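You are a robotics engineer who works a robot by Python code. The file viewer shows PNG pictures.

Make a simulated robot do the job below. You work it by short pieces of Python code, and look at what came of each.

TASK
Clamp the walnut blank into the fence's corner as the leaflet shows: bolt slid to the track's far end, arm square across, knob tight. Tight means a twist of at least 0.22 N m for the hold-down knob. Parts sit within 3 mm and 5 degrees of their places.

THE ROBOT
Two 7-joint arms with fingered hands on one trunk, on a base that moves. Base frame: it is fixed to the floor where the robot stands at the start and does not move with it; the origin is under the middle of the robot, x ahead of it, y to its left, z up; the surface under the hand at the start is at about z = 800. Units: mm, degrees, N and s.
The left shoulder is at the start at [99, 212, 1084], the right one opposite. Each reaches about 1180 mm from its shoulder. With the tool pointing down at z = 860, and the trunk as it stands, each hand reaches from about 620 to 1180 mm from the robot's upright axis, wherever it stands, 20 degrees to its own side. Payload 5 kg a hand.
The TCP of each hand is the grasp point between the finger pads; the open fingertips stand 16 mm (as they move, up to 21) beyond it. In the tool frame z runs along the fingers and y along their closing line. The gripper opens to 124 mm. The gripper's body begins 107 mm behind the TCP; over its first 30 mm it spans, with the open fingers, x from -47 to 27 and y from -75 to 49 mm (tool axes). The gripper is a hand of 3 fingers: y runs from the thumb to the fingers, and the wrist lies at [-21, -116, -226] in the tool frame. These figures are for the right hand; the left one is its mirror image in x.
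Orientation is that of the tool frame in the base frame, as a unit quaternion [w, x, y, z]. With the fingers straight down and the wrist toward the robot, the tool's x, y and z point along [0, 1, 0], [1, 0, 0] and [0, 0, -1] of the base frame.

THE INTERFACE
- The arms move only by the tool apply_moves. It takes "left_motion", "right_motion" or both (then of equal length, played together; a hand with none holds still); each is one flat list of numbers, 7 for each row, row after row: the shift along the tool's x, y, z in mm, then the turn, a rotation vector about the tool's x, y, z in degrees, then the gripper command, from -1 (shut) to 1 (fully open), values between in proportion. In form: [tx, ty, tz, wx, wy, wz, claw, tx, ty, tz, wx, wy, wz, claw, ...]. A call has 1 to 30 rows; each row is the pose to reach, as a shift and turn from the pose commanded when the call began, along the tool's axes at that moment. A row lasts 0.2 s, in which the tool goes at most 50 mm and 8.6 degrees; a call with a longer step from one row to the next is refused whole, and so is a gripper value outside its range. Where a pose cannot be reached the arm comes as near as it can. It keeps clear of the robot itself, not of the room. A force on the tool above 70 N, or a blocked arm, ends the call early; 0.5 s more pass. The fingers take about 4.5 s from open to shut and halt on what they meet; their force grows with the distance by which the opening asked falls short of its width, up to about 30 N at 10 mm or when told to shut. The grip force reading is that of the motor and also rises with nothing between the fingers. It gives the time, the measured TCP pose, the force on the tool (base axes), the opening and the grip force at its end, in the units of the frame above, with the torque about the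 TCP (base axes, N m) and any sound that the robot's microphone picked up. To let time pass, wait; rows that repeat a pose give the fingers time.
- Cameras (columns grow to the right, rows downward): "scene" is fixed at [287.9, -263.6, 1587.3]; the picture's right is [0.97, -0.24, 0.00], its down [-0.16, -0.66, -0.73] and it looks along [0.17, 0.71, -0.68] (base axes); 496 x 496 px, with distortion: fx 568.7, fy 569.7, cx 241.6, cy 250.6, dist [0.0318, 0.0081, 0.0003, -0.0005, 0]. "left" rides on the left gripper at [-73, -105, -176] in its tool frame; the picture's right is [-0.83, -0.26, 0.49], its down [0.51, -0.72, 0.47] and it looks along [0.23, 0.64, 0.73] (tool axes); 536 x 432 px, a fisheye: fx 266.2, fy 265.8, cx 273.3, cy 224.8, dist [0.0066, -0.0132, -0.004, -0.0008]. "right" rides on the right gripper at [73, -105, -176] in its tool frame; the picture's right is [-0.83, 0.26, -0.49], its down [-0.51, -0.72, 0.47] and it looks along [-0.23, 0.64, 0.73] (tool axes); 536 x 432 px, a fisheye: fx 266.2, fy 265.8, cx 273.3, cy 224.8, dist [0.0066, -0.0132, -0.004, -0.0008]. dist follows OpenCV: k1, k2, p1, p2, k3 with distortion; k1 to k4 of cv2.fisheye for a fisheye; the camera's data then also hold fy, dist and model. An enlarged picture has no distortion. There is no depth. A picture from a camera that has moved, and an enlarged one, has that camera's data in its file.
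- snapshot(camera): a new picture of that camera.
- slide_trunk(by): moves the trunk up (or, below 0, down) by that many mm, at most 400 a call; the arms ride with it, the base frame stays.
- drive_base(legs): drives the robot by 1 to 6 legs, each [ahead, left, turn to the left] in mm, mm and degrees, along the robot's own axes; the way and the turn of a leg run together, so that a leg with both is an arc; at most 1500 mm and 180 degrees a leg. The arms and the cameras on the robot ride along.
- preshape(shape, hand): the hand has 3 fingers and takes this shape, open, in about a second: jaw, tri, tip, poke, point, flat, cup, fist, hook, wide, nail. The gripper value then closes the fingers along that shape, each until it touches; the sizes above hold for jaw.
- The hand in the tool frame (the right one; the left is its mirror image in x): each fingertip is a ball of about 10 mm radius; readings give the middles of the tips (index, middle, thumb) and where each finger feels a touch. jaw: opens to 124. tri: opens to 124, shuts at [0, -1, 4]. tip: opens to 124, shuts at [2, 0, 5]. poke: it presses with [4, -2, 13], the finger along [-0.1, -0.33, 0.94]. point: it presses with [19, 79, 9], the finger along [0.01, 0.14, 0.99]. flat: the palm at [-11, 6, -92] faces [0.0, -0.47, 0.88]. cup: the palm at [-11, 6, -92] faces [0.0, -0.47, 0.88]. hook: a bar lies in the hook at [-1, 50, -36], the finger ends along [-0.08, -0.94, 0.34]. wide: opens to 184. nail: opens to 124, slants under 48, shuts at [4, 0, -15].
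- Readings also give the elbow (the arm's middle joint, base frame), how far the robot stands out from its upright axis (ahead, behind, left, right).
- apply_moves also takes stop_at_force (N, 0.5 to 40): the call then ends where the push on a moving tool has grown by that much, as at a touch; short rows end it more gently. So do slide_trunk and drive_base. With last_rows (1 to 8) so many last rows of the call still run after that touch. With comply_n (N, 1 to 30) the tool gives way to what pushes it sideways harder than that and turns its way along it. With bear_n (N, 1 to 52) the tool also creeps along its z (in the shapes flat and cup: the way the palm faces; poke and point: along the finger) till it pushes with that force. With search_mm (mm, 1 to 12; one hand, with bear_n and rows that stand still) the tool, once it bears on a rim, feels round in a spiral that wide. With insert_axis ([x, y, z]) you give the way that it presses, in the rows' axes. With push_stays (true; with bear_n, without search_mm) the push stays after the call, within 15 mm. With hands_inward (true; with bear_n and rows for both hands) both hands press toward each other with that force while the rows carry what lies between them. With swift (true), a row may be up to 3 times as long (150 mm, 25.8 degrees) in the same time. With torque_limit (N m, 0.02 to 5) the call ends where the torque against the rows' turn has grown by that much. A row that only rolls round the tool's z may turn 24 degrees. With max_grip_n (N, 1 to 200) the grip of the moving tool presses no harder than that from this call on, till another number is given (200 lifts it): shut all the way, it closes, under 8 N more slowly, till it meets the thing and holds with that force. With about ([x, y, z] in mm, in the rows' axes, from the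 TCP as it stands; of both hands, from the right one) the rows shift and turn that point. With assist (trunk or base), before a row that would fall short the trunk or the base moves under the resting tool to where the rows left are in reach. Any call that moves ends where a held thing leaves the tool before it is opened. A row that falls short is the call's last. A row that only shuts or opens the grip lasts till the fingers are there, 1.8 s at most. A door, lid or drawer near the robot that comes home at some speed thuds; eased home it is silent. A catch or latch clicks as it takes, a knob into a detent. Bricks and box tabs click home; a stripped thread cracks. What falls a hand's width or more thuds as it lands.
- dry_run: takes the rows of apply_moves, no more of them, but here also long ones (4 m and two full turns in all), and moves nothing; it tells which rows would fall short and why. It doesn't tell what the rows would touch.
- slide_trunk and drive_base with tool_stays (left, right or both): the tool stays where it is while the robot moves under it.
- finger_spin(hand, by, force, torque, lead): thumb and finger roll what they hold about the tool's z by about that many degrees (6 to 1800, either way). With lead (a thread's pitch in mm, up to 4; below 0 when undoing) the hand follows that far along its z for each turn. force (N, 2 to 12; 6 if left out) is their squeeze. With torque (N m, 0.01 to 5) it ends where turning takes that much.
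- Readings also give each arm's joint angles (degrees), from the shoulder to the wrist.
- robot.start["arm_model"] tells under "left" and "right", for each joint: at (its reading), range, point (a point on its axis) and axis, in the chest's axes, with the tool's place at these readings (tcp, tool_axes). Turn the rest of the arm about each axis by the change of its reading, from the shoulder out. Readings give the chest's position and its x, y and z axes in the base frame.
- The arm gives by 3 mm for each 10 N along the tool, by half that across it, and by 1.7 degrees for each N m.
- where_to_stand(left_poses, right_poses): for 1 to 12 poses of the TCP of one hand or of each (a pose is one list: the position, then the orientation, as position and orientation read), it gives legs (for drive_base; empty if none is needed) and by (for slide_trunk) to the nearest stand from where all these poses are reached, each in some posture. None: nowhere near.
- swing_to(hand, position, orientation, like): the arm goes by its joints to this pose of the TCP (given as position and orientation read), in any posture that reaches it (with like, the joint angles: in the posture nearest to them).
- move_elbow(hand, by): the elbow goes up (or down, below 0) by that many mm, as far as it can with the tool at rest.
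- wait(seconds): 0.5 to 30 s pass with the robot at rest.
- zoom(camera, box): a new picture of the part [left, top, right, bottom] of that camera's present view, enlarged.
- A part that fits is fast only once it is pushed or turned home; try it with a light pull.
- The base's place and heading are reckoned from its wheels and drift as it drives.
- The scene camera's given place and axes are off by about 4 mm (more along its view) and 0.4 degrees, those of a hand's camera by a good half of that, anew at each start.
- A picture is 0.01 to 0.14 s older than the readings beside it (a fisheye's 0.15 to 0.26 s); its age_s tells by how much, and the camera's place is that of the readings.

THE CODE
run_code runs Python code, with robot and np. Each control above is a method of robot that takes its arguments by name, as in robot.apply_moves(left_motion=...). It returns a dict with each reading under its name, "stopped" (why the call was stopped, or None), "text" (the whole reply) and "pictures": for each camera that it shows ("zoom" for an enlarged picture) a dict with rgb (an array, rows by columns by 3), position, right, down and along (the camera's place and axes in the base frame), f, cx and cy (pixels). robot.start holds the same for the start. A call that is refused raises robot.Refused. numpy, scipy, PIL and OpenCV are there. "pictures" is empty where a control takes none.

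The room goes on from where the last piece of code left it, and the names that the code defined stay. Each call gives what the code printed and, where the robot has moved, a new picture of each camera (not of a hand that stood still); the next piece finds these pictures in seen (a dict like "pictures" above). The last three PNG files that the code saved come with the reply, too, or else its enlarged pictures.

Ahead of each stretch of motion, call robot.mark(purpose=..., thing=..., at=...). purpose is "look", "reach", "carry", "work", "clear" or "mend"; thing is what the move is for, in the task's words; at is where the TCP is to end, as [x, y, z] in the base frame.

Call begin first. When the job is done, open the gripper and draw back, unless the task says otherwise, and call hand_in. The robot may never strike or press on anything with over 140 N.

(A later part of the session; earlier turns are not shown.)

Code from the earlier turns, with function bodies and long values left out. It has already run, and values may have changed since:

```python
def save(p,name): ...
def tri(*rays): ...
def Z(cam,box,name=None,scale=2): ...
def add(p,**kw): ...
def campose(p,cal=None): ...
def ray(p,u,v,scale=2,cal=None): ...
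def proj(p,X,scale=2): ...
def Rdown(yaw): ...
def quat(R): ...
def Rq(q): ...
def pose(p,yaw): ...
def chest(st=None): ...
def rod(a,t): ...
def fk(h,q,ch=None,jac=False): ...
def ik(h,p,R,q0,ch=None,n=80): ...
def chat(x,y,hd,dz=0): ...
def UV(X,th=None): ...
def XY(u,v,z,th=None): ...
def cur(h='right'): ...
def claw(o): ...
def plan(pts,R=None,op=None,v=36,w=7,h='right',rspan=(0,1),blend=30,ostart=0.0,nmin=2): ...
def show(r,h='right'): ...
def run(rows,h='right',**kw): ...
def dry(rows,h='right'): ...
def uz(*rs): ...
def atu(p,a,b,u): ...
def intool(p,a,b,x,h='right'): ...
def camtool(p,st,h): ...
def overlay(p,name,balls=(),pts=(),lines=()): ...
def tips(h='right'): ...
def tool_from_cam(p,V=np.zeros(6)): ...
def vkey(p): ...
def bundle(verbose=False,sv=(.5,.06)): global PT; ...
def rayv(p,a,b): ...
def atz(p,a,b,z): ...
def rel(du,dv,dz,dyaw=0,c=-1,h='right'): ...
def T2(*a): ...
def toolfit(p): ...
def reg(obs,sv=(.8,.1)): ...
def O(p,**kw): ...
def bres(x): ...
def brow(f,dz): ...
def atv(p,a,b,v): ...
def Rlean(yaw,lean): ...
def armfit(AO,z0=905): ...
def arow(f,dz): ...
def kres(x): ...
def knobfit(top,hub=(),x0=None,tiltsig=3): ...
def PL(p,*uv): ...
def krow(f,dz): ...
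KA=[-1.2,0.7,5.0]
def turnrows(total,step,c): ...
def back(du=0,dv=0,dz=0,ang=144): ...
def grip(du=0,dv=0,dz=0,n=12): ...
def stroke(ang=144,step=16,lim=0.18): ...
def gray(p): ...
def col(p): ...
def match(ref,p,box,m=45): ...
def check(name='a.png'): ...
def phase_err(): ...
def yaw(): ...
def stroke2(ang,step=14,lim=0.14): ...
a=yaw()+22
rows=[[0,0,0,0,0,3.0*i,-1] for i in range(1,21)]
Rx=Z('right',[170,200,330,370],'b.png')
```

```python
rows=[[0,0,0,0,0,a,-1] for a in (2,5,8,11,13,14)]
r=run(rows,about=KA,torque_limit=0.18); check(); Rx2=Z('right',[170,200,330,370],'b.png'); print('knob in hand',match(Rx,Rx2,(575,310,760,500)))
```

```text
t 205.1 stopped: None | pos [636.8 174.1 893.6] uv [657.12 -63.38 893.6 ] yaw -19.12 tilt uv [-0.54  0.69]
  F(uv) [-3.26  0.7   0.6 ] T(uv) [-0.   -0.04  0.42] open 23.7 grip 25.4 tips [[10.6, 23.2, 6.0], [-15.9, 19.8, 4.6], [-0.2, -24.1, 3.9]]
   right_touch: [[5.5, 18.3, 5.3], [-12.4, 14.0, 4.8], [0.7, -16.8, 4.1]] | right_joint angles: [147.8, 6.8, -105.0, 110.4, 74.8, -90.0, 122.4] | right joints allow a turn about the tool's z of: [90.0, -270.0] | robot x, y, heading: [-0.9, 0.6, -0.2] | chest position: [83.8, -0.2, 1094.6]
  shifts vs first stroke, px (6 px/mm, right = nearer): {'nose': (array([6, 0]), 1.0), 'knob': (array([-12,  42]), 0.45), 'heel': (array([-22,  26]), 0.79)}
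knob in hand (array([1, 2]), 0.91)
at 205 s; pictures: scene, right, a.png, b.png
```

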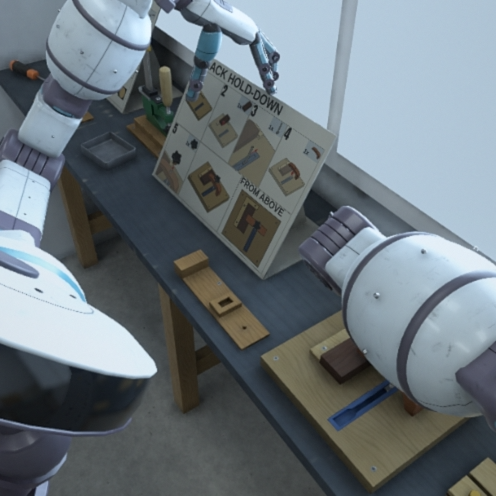

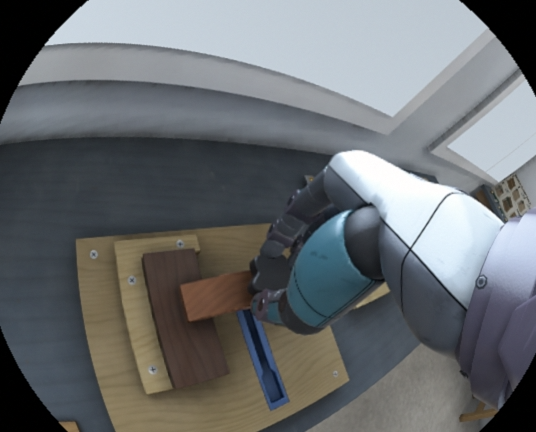

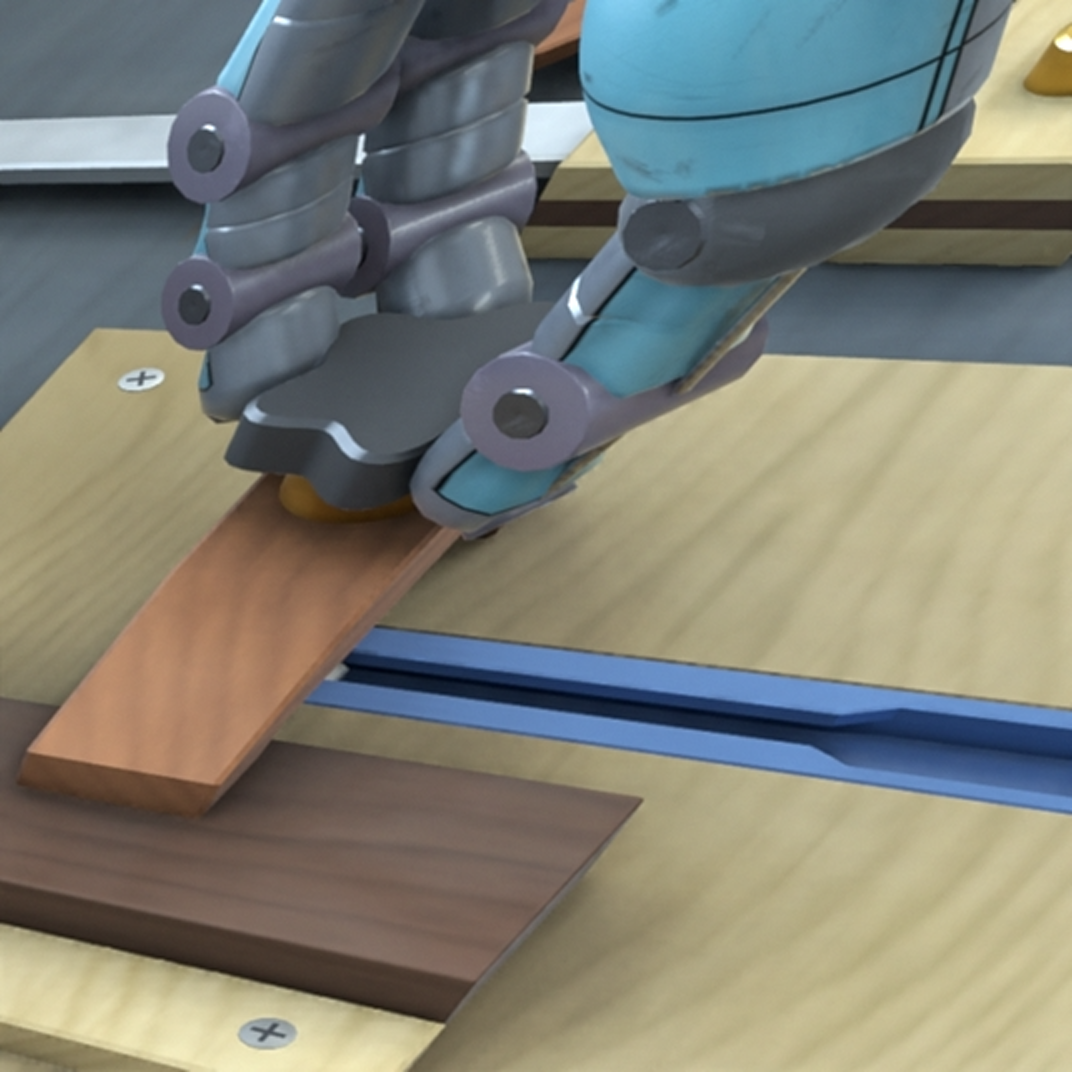

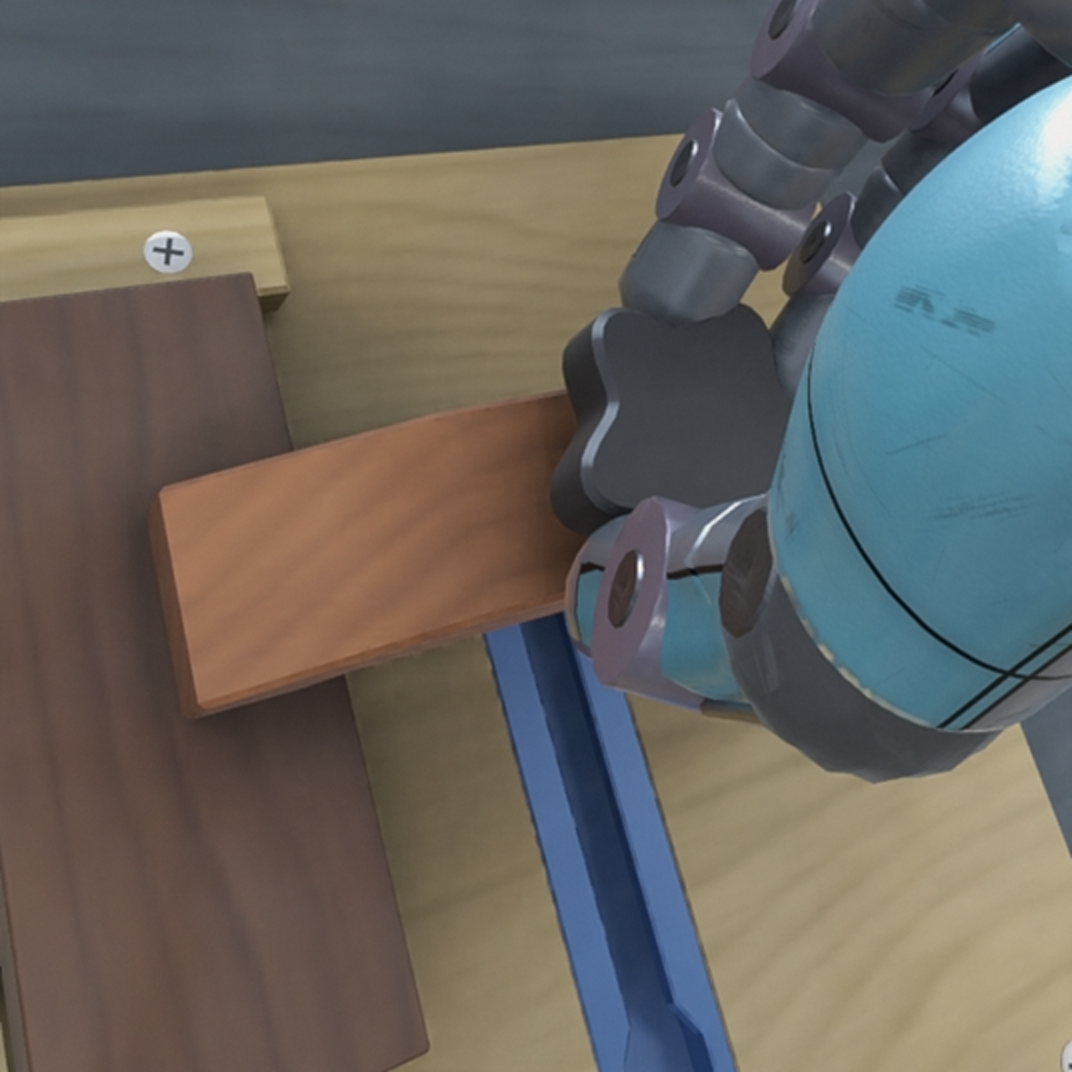

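```python
end=XY(650,-130,1020)
robot.mark(purpose='clear',thing='knob',at=[float(x) for x in end])
p0=cur()[0]
rows=[[0,0,0,0,0,0,1]]*5+plan([p0+[0,0,60],end],Rdown(25),124,v=22,blend=30,rspan=(0.25,1))
r=run(rows)
F1=Z('right',[100,220,330,430],'a.png'); F2=Z('left',[465,110,536,195],'b.png'); F2['ep']=30; F3=Z('scene',[300,300,440,440],'c.png')
```

```text
t 211.3 stopped: None | pos [ 653.3  108.4 1020.8] uv [ 649.22 -130.66 1020.8 ] yaw 24.34 tilt uv [-0.18 -0.14]
  F(uv) [-0.76 -0.03 -0.5 ] T(uv) [-0.01  0.   -0.01] open 116.7 grip 0.0 tips [[8.6, 71.0, 3.9], [-16.1, 72.5, 4.4], [0.0, -72.7, 2.2]]
   right_joint angles: [148.6, 27.0, -92.9, 116.1, 76.8, -73.1, 69.6] | right joints allow a turn about the tool's z of: [130.0, -220.0] | robot x, y, heading: [-0.9, 0.6, -0.2] | chest position: [83.8, -0.1, 1095.0]
at 213 s; pictures: scene, right, a.png, b.png, c.png
```

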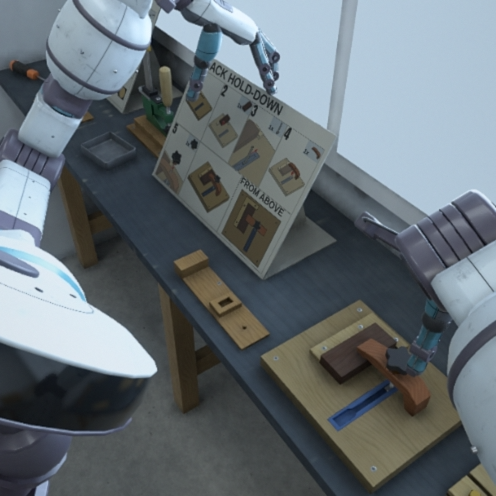

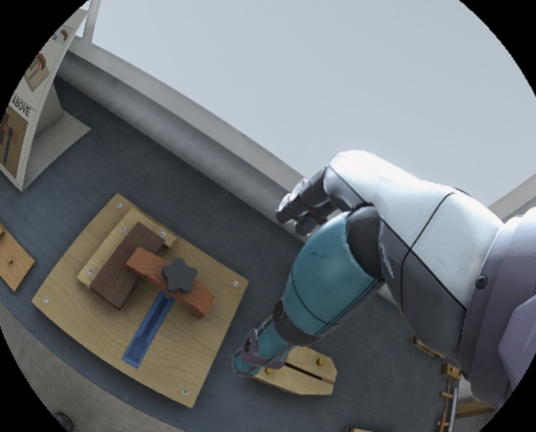

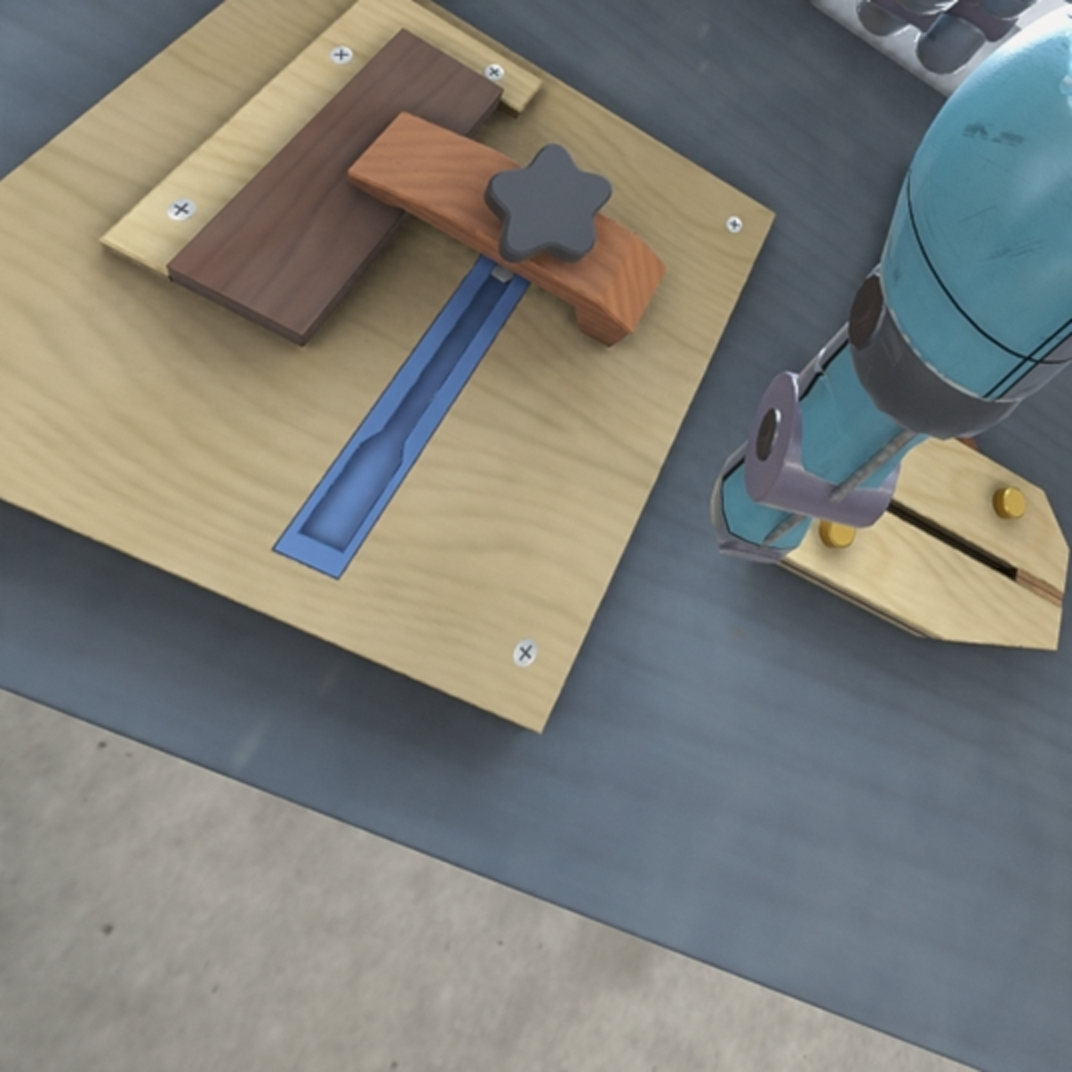

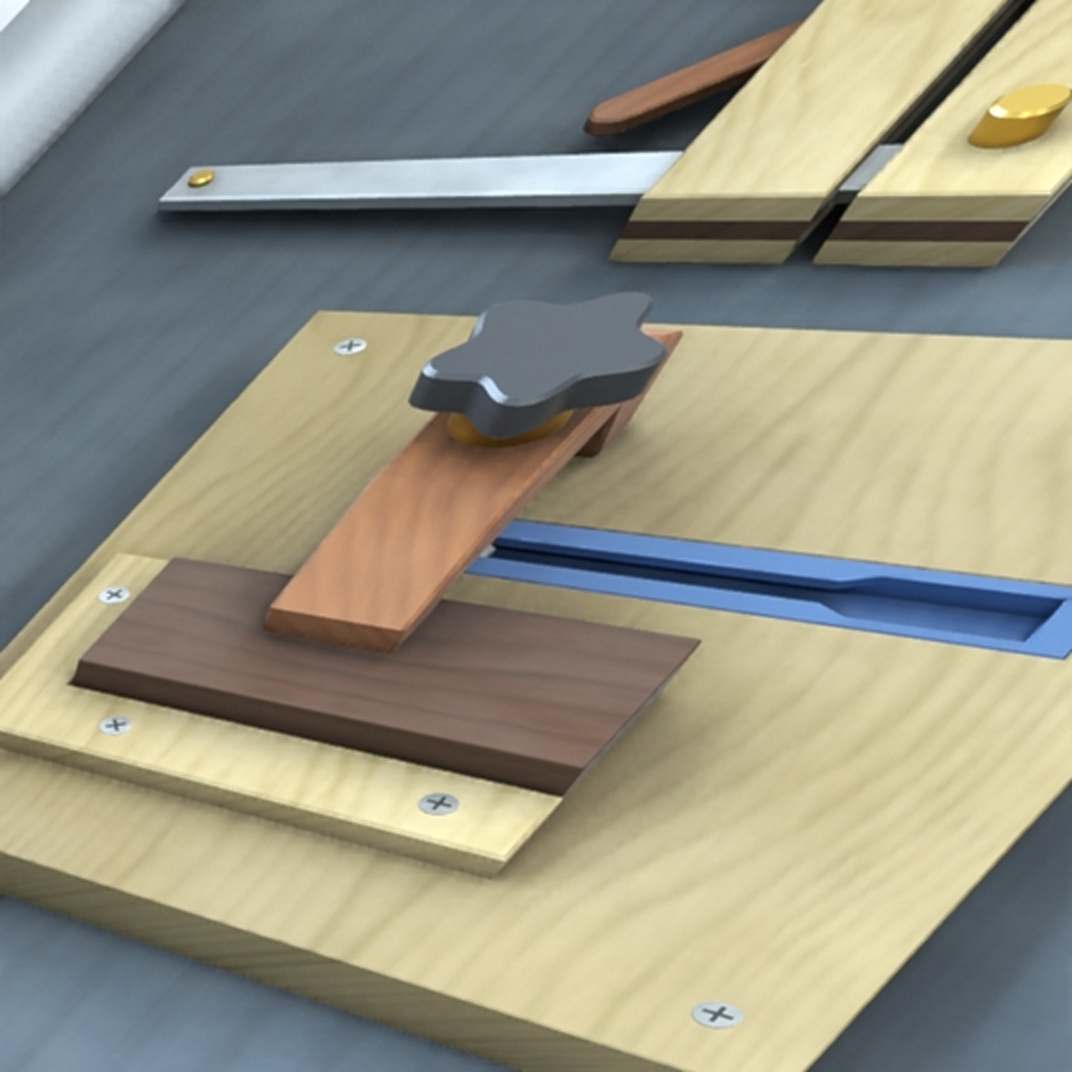

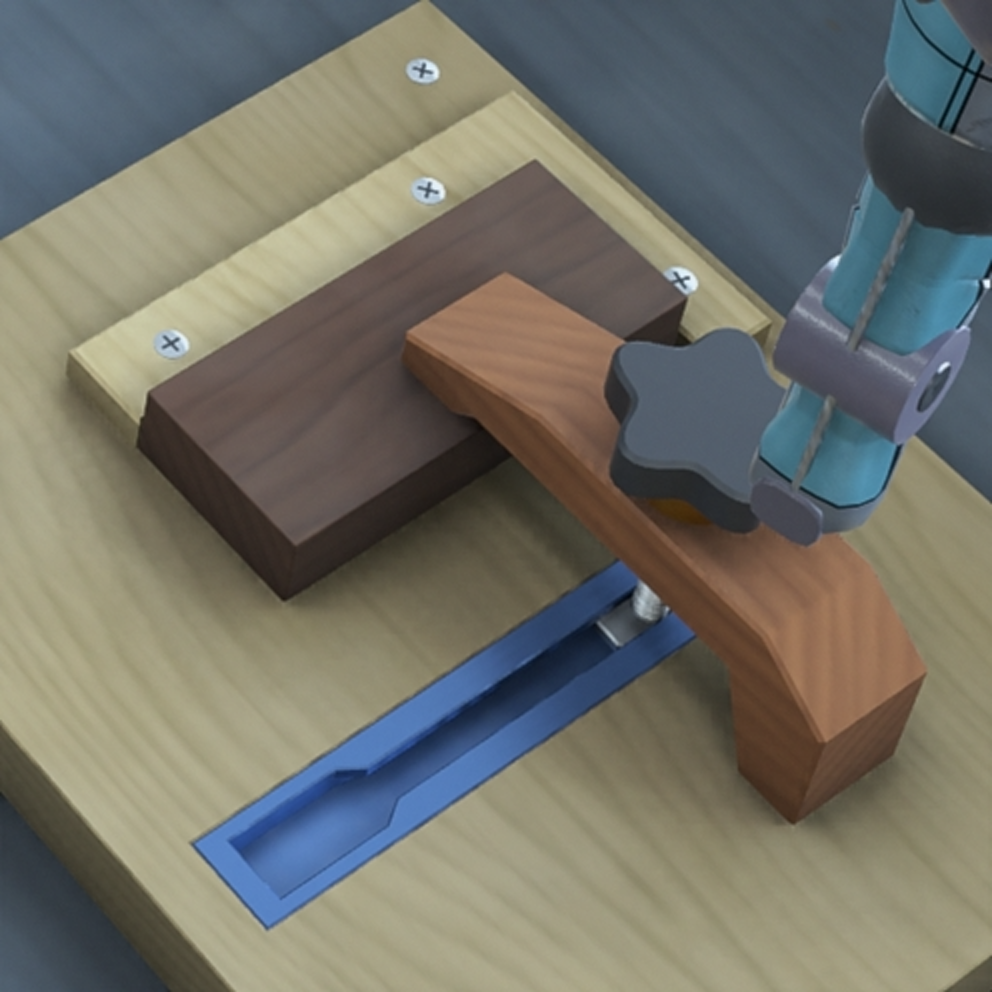

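```python
reg(O(F1,f1=(341,54),f2=(181,208),f3=(494,72),scrFR=(734,224),scrNR=(525,653),tNL=(272,550),tNR=(338,579)))
reg(O(F2,scrFR=(349,346),f3=(114,594),f1=(115,725),f2=(438,803),scrNL=(717,1014)))
n=T2((F1,349,169),(F3,406,331),(F2,405,631))[0]; h=T2((F1,634,332),(F3,823,741))[0]; nf=T2((F1,402,111),(F3,505,273),(F2,271,607))[0]; hf=T2((F1,666,268),(F3,926,675))[0]
print('arm nose',n,nf,'heel',h,hf,'angle',np.degrees(np.arctan2((n+nf-h-hf)[0],(n+nf-h-hf)[1])),'centre u',(n+nf+h+hf)[0]/4)
print('blank',T2((F1,402,29),(F3,536,159),(F2,79,661))[0],T2((F1,168,264),(F3,148,393),(F2,584,768))[0],'fence corner',UV(PT['fin']))
print('bolt head rear edge',UV(atz(F3,597,625,821.3)),UV(atz(F3,619,646,821.3)),'(645.2 when against the end)')
```

```text
reg right [ 0.    0.92  1.03  0.    0.04 -0.15] res [0.18 0.38 0.07 0.1  0.21 0.3  0.07]
reg left [ 0.31 -0.06 -0.08 -0.02  0.01  0.  ] res [0.1  0.09 0.15 0.1  0.06]
arm nose [642.46   5.09 856.45] [673.01   4.87 855.95] heel [ 641.41 -120.88  857.7 ] [ 672.45 -120.92  854.55] angle 0.36569316653272715 centre u 657.3333714514737
blank [709.02  30.33 845.37] [590.12  30.24 845.58] fence corner [709.11  30.5  833.54]
bolt head rear edge [644.78 -61.06 821.3 ] [644.94 -67.64 821.3 ] (645.2 when against the end)
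at 213 s; pictures: none, as the robot has not moved
```

Request:
hand_in()

```text
Handed in.
```

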